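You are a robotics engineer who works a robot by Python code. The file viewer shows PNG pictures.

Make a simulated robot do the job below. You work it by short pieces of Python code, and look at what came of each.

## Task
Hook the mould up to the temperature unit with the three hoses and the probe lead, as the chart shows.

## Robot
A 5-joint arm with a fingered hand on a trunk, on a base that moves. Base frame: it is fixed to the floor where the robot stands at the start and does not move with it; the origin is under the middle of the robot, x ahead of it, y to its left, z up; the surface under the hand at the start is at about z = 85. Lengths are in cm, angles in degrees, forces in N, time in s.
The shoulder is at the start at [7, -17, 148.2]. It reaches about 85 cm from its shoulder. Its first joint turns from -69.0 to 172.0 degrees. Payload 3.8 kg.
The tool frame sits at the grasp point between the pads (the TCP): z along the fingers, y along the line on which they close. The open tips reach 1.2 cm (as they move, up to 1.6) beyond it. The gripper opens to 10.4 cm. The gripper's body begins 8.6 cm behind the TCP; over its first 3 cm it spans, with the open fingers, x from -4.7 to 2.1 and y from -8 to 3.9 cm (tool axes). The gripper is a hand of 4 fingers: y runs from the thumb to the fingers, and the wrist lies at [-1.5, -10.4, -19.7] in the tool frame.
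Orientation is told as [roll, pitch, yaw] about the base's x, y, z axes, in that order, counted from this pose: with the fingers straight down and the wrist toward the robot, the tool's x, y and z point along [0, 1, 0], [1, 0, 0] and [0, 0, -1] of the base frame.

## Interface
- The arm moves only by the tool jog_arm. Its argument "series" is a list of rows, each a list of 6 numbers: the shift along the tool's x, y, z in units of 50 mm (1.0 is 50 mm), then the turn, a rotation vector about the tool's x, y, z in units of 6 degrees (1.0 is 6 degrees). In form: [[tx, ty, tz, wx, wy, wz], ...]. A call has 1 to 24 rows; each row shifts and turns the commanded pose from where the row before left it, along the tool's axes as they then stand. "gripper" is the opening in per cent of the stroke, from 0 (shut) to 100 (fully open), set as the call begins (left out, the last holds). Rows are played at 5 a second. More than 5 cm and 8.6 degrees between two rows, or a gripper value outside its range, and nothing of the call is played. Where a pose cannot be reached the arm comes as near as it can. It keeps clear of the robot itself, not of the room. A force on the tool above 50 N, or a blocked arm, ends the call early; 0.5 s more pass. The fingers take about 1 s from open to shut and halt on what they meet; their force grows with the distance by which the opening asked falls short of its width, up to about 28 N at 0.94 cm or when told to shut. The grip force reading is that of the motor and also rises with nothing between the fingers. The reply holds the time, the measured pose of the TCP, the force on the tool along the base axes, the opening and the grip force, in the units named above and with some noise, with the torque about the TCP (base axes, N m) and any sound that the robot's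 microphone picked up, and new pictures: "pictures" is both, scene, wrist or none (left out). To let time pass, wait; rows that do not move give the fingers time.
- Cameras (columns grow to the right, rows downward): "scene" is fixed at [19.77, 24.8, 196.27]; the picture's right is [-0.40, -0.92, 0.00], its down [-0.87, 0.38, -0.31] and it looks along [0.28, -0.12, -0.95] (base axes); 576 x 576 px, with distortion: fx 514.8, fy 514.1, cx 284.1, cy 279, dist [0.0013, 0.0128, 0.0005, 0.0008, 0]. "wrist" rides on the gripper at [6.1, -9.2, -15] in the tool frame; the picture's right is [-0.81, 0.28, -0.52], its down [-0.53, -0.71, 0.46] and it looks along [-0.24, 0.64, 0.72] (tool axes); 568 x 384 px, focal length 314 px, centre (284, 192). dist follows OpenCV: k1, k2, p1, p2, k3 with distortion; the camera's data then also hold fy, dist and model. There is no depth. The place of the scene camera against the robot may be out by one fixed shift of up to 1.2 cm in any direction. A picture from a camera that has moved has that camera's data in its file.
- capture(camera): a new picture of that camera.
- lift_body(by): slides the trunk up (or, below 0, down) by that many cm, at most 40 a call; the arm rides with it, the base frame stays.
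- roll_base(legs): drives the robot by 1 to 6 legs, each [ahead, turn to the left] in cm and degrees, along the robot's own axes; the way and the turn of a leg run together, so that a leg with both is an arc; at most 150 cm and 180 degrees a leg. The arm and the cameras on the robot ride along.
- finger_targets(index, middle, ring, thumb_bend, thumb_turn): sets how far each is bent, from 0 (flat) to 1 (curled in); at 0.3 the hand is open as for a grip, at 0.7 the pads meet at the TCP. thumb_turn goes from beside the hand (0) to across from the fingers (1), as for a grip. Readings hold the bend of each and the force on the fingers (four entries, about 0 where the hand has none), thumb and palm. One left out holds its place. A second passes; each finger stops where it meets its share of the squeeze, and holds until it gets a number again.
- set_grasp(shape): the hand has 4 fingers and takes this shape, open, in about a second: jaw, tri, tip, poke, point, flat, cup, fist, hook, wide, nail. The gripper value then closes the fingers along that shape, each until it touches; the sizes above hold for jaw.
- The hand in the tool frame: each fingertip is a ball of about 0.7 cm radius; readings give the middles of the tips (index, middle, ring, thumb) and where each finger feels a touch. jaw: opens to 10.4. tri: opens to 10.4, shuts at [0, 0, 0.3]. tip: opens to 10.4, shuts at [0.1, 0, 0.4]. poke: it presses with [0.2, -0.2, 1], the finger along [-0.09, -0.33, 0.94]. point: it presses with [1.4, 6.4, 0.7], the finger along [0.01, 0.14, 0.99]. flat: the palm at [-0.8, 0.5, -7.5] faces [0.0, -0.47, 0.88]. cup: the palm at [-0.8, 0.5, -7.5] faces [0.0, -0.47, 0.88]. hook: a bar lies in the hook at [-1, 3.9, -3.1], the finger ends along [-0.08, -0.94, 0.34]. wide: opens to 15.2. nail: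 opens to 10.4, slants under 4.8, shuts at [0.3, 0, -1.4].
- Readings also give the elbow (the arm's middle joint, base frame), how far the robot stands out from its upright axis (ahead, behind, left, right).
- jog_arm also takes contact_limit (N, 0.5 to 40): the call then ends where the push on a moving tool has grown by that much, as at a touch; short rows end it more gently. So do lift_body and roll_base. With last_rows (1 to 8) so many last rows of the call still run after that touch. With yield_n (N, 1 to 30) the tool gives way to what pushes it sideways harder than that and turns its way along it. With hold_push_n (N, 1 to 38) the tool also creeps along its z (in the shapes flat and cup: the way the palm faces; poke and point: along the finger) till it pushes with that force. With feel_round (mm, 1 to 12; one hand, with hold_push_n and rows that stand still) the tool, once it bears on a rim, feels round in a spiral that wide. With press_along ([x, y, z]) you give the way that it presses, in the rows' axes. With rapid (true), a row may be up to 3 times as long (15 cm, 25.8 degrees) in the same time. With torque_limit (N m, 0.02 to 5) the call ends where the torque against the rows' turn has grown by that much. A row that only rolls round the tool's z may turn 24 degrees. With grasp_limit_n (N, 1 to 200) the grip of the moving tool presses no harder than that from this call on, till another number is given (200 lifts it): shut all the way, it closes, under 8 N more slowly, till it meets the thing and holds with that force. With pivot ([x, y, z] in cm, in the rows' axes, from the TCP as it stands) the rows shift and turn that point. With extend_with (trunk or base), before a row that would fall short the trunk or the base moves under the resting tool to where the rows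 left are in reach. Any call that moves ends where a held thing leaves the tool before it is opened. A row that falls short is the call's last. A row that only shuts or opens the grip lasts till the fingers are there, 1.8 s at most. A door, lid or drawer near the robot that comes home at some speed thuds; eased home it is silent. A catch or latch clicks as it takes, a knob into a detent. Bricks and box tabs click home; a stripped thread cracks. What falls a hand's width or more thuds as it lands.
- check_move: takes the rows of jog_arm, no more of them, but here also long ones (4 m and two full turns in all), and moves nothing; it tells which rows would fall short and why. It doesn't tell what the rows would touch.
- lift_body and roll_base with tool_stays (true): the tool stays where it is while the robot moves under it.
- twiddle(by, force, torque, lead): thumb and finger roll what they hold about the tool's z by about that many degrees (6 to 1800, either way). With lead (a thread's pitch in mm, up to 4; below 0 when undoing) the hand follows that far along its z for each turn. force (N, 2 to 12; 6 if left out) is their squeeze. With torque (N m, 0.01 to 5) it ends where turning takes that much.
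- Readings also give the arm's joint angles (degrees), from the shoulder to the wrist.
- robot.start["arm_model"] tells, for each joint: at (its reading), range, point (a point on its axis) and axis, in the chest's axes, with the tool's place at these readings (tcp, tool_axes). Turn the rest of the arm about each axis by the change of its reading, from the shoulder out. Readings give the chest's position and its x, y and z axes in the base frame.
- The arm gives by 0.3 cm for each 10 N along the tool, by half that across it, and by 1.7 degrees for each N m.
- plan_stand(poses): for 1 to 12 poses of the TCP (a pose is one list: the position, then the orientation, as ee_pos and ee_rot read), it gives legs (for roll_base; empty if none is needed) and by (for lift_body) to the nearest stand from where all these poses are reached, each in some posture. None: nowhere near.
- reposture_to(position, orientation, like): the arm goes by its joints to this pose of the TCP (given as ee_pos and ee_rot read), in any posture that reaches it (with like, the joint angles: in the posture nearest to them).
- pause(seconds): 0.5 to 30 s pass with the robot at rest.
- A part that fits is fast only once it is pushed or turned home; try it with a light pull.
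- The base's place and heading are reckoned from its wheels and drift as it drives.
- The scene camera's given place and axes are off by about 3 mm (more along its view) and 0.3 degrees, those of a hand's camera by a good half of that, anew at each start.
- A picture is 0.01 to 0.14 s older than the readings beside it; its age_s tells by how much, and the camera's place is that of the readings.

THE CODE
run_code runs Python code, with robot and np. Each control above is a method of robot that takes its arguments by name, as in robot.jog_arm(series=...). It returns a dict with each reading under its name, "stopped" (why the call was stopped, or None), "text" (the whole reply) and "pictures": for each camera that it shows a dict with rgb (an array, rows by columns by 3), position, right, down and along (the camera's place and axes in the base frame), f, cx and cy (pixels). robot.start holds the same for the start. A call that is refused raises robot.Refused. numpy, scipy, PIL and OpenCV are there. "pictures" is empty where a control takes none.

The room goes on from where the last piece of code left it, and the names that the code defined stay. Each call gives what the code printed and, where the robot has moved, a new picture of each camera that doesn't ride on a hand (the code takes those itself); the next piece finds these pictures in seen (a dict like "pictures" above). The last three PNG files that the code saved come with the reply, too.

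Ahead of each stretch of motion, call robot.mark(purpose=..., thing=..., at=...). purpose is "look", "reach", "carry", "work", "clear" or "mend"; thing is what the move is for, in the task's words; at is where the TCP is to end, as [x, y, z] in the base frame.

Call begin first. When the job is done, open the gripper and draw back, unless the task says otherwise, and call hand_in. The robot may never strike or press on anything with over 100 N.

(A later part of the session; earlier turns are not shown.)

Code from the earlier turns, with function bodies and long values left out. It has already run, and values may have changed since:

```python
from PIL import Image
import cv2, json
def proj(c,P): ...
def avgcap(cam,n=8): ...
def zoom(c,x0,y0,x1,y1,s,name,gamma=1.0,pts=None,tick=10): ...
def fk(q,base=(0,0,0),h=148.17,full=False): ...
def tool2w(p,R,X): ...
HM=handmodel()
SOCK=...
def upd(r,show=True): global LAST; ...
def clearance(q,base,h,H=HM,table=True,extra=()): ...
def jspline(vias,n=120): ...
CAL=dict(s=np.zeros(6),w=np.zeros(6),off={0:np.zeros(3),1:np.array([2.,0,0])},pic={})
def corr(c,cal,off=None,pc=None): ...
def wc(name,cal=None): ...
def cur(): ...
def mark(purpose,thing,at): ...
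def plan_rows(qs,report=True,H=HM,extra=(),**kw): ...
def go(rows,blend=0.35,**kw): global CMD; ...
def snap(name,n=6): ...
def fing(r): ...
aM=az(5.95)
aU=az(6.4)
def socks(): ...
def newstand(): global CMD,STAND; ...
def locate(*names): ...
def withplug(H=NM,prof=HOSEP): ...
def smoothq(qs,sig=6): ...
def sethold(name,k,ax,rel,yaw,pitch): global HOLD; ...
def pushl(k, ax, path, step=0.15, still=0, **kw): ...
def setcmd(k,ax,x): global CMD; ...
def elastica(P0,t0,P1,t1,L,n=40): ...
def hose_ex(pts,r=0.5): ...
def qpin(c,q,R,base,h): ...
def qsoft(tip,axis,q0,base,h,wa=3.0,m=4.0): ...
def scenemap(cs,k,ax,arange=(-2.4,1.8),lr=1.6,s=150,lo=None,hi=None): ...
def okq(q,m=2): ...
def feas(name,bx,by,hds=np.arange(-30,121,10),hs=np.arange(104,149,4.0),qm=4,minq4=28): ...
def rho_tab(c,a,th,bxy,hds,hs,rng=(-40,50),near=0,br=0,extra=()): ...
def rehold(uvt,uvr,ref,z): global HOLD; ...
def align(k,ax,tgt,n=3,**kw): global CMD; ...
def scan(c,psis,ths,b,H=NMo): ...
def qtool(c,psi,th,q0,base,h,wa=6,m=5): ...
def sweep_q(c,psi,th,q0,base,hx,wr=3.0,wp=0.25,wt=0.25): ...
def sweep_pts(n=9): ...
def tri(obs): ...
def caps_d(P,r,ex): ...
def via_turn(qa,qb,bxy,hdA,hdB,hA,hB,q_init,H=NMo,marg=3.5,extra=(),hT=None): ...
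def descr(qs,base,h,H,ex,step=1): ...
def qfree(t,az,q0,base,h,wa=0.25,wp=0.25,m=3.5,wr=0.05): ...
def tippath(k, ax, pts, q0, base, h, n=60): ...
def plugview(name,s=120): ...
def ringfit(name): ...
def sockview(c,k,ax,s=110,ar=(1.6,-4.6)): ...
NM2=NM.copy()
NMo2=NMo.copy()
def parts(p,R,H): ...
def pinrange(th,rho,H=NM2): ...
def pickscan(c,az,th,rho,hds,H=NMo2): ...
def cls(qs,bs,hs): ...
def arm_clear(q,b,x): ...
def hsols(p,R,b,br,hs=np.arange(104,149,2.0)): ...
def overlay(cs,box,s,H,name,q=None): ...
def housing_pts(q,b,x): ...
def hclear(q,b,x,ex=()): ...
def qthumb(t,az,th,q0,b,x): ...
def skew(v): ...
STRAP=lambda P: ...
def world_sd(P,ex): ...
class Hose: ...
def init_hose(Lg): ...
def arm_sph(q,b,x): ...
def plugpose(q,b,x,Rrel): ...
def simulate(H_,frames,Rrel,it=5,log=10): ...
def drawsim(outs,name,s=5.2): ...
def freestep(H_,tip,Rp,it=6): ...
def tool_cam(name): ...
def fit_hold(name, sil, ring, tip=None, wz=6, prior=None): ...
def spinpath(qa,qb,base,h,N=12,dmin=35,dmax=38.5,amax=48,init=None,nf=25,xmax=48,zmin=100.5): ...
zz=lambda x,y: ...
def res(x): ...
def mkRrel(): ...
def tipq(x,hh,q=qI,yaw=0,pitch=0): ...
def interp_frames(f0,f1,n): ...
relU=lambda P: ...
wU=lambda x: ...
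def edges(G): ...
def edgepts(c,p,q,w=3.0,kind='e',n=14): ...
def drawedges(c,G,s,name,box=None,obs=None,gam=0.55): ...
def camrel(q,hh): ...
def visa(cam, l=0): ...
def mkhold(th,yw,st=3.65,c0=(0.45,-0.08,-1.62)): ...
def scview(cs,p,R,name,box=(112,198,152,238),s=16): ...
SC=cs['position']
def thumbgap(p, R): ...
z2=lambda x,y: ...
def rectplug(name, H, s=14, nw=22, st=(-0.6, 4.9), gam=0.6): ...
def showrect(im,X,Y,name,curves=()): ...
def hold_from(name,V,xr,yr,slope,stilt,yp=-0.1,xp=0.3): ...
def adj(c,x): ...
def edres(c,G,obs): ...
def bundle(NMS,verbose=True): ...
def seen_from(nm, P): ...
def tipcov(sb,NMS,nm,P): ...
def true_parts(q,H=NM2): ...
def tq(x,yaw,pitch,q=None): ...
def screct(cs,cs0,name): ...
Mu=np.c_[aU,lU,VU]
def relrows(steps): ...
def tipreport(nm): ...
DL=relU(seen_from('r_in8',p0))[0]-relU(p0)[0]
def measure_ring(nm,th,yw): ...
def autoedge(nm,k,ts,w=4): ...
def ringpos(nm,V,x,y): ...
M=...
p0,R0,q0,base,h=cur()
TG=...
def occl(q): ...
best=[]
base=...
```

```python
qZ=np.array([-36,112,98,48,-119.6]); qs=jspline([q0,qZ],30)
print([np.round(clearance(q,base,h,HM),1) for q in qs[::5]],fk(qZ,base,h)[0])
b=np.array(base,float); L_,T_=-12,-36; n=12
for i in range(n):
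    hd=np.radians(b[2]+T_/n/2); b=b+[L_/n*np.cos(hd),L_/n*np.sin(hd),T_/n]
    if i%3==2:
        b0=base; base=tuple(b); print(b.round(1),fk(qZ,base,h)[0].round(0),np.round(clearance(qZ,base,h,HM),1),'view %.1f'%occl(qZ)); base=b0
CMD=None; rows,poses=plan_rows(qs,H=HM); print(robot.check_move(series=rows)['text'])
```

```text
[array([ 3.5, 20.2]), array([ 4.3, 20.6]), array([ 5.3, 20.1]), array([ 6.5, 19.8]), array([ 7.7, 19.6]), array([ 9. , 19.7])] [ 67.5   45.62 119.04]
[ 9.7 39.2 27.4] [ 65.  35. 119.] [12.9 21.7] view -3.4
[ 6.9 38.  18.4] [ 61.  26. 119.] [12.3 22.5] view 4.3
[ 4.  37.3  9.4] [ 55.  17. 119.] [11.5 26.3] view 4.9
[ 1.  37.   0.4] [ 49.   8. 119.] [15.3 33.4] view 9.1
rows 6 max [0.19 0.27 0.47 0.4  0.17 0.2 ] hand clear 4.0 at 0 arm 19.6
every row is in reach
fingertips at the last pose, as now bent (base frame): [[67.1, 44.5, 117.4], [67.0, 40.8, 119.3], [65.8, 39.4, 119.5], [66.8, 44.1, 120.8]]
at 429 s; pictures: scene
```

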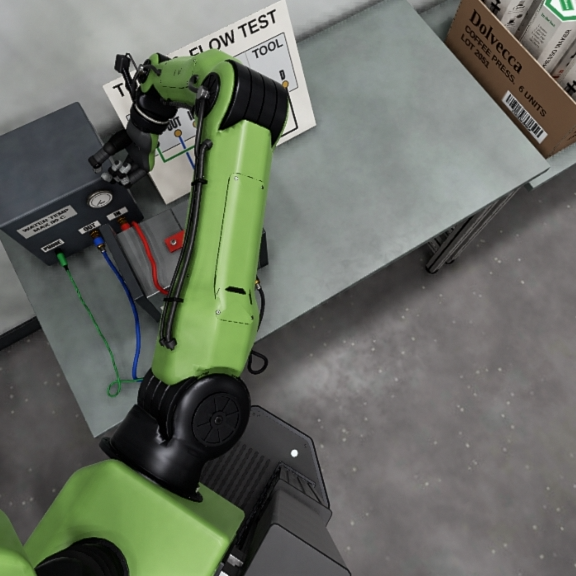

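```python
qZ=np.array([-37,114,86,55,-119.6]); qs=jspline([q0,qZ],30)
CMD=None; rows,poses=plan_rows(qs,H=HM,vmax=2.5); t=robot.check_move(series=rows)['text']; print(t)
b=np.array(base,float); L_,T_=-15,-34; n=12; cls=[]
for i in range(n):
    hd=np.radians(b[2]+T_/n/2); b=b+[L_/n*np.cos(hd),L_/n*np.sin(hd),T_/n]; cls.append(min(clearance(qZ,tuple(b),h,HM)))
pf=fk(qZ,tuple(b),h)[0]; print(np.round(cls,1),pf)
if t.startswith('every row') and min(cls)>8:
    mark('clear','hand away from the finished hook-up',pf)
    r=go(rows,gripper=100); fing(r)
    c=snap('fin0',8); zoom(c,0,0,568,384,2,'a.png',0.6,tick=20)
    r=upd(robot.roll_base(legs=[[L_,T_]])); newstand()
    cs=corr(avgcap('scene',32),CAL['s']); zoom(cs,20,170,310,410,4,'b.png',0.65,tick=20)
    c=snap('fin1',8); zoom(c,0,0,568,384,2,'c.png',0.6,tick=20)
```

```text
rows 5 max [0.05 0.39 0.29 0.31 0.09 0.36] hand clear 4.2 at 0 arm 20.6
every row is in reach
fingertips at the last pose, as now bent (base frame): [[72.8, 40.9, 118.8], [72.4, 37.3, 120.8], [71.1, 36.0, 121.0], [72.3, 40.7, 122.1]]
[ 9.7 10.6 12.6 14.2 13.4 12.8 12.5 12.5 13.2 14.6 16.2 18.3] [ 49.66   2.96 120.26]
t 430.4 stop None pos [71.92, 42.04, 120.24] rot [70.0, 82.1, -2.0] F [0.2, -0.3, 0.2] gap 9.79 gf 0.2
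   q [-36.9, 114.3, 85.7, 55.3, -119.3] base [10.85, 41.19, 35.7] chest [10.88, 41.47, 137.31]
   | joints allow a turn about the tool's z of: [0.0, 0.0]
   meas-cmd [ 0.   -0.05 -0.02] [-0.15 -0.09  0.14]
  ff [0.0, 0.0, 0.0, 0.0, 0.0, 0.1] tips [0.0, 5.79, 0.18] [0.02, -6.02, 0.13] touch None bend [0.3, 0.93, 0.95, 0.34, 0.97]
t 432.5 stop None pos [47.84, 2.94, 120.32] rot [70.4, 82.2, -36.0] F [0.4, 0.5, 0.9] gap 9.78 gf 0.0
   q [-36.9, 114.2, 85.8, 55.4, -119.3] base [-2.99, 36.88, 1.5] chest [-3.01, 36.74, 137.17]
at 433 s; pictures: scene, a.png, b.png, c.png
```

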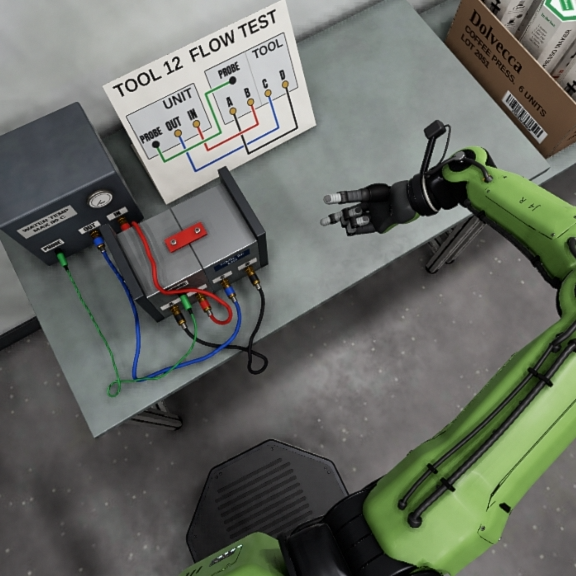

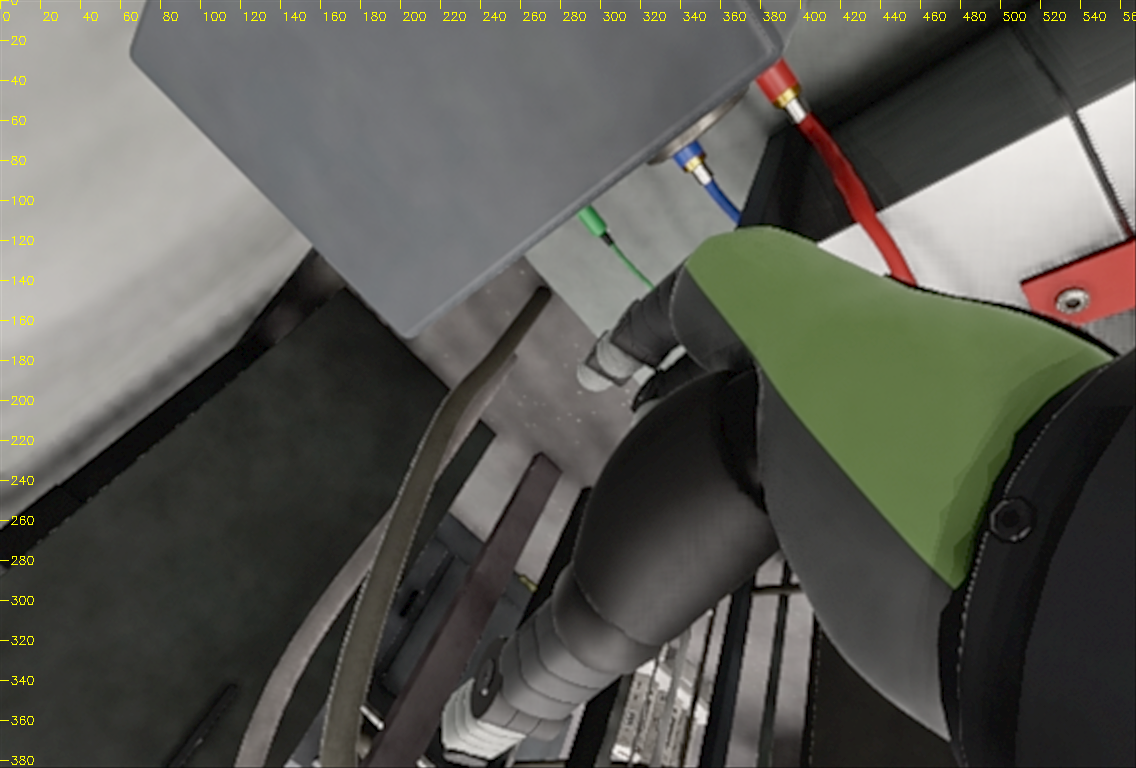

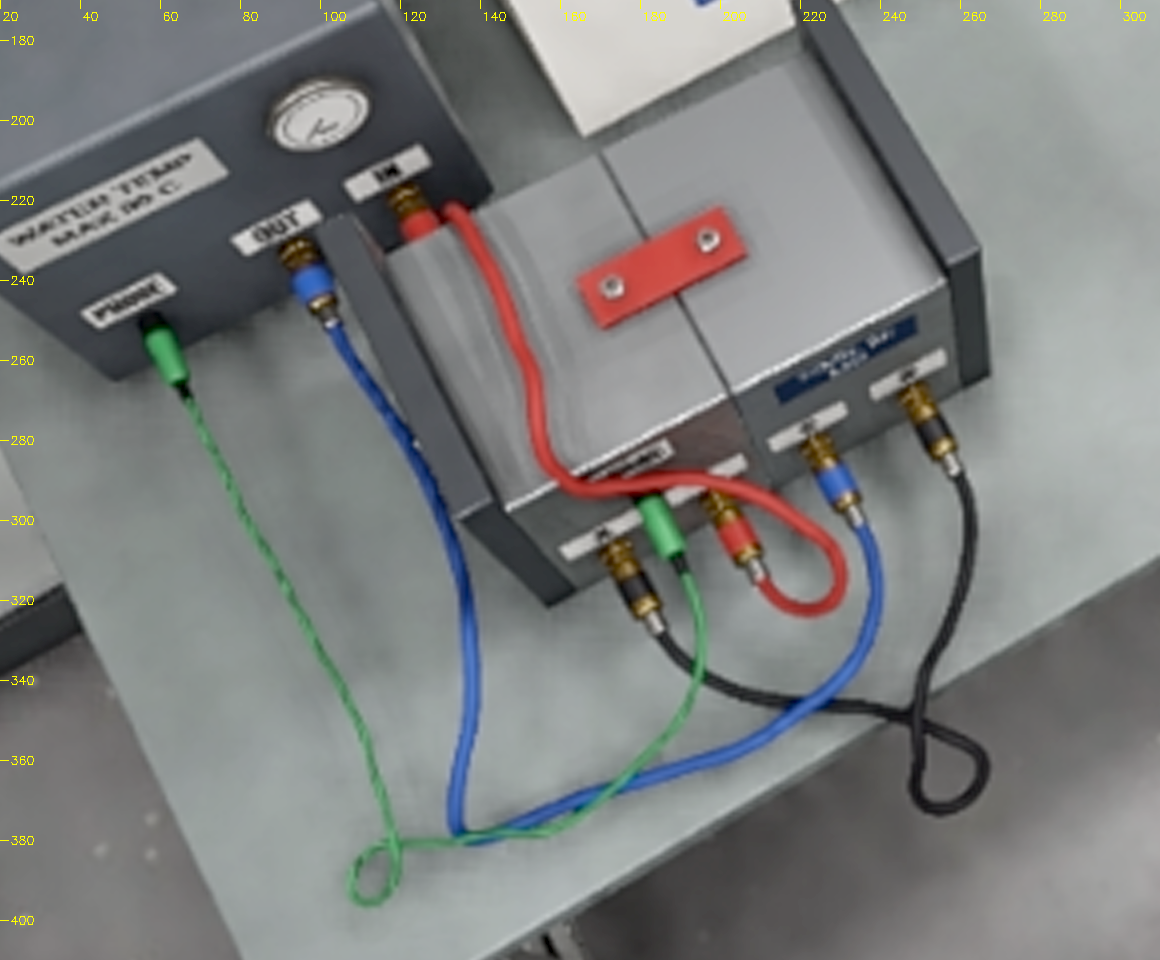

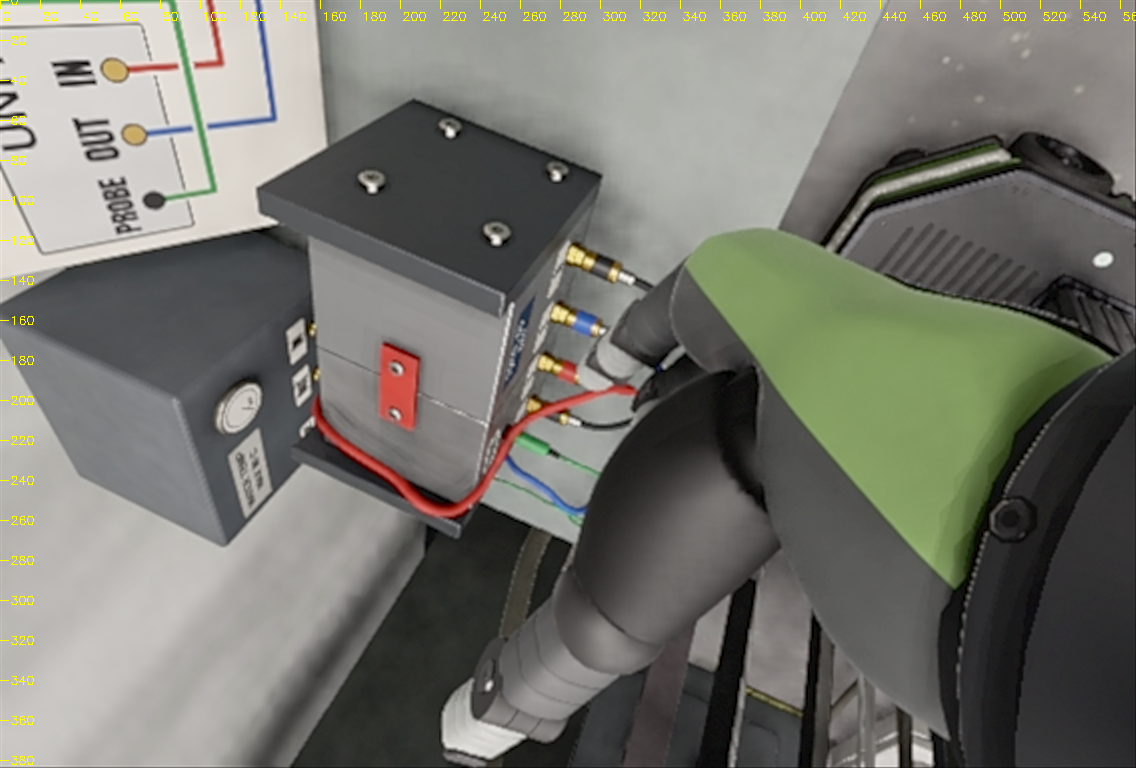

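```python
cs=corr(avgcap('scene',96),CAL['s']); tiles=[]
for k in ('A','B','C','D','IN','OUT','MP','UP'):
    ax=aM if k in('A','B','C','D','MP') else aU; l=np.cross([0,0,1],ax); s=50
    A=np.arange(2.2,-6,-1/s); L=np.arange(1.4,-1.4,-1/s); AA,LL=np.meshgrid(A,L,indexing='ij')
    uv=proj(cs,(SOCK[k]+AA[...,None]*ax+LL[...,None]*l).reshape(-1,3)).reshape(AA.shape+(2,)).astype(np.float32)
    im=cv2.remap(cs['rgb'],uv[...,0],uv[...,1],cv2.INTER_LANCZOS4); im=(255*(im/255.)**0.6).astype(np.uint8)
    for x in (0,-0.83+0.48,-2.43+0.48,-4.25): r_=int((2.2-x)*s); cv2.line(im,(0,r_),(25,r_),(0,255,255),1); cv2.line(im,(im.shape[1]-25,r_),(im.shape[1],r_),(0,255,255),1)
    cv2.putText(im,k,(4,16),0,0.6,(255,255,0),2); tiles.append(im)
Image.fromarray(np.hstack(tiles)).save('a.png')
S0=wc('S')['rgb'].astype(float); d=np.abs(cs['rgb'].astype(float)/cs['rgb'].mean()*S0.mean()-S0).mean(2)
Image.fromarray(np.hstack([S0.astype(np.uint8),np.dstack([np.clip(d*3,0,255).astype(np.uint8)]*3)])).save('b.png')
zoom(wc('fin1'),225,110,330,240,8,'c.png',0.6,tick=20)
```

```text
at 433 s; pictures: a.png, b.png, c.png
```

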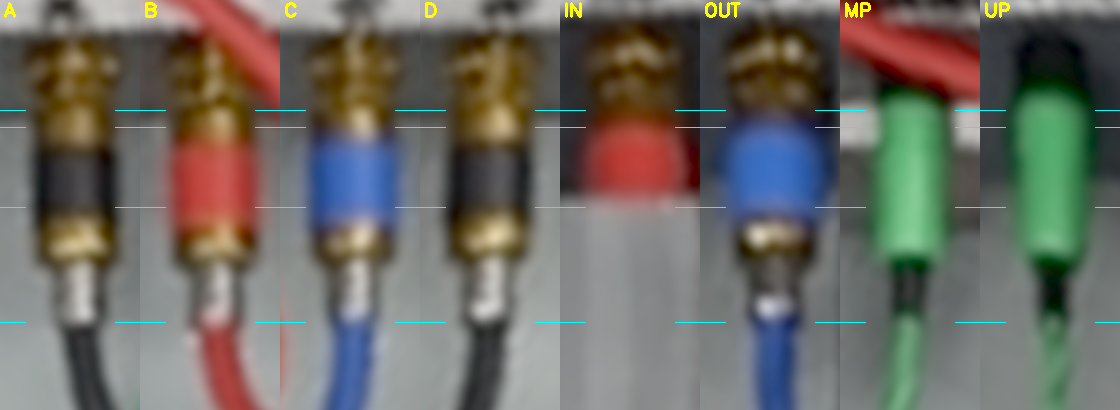

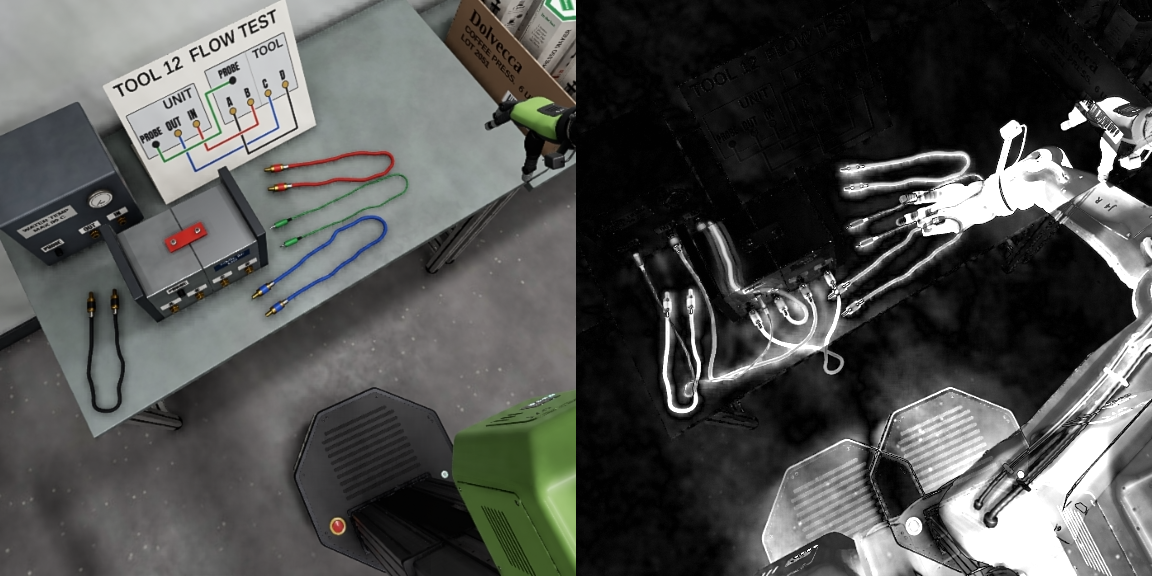

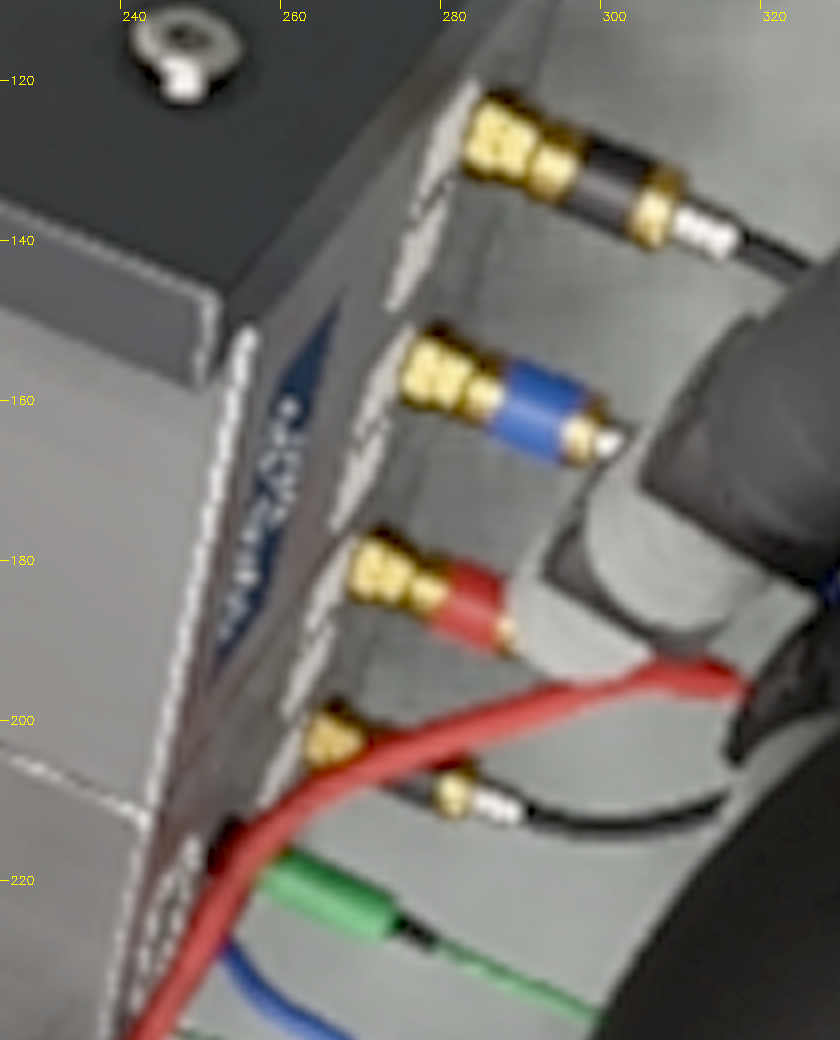

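Request:
hand_in()

```text
Handed in.
```

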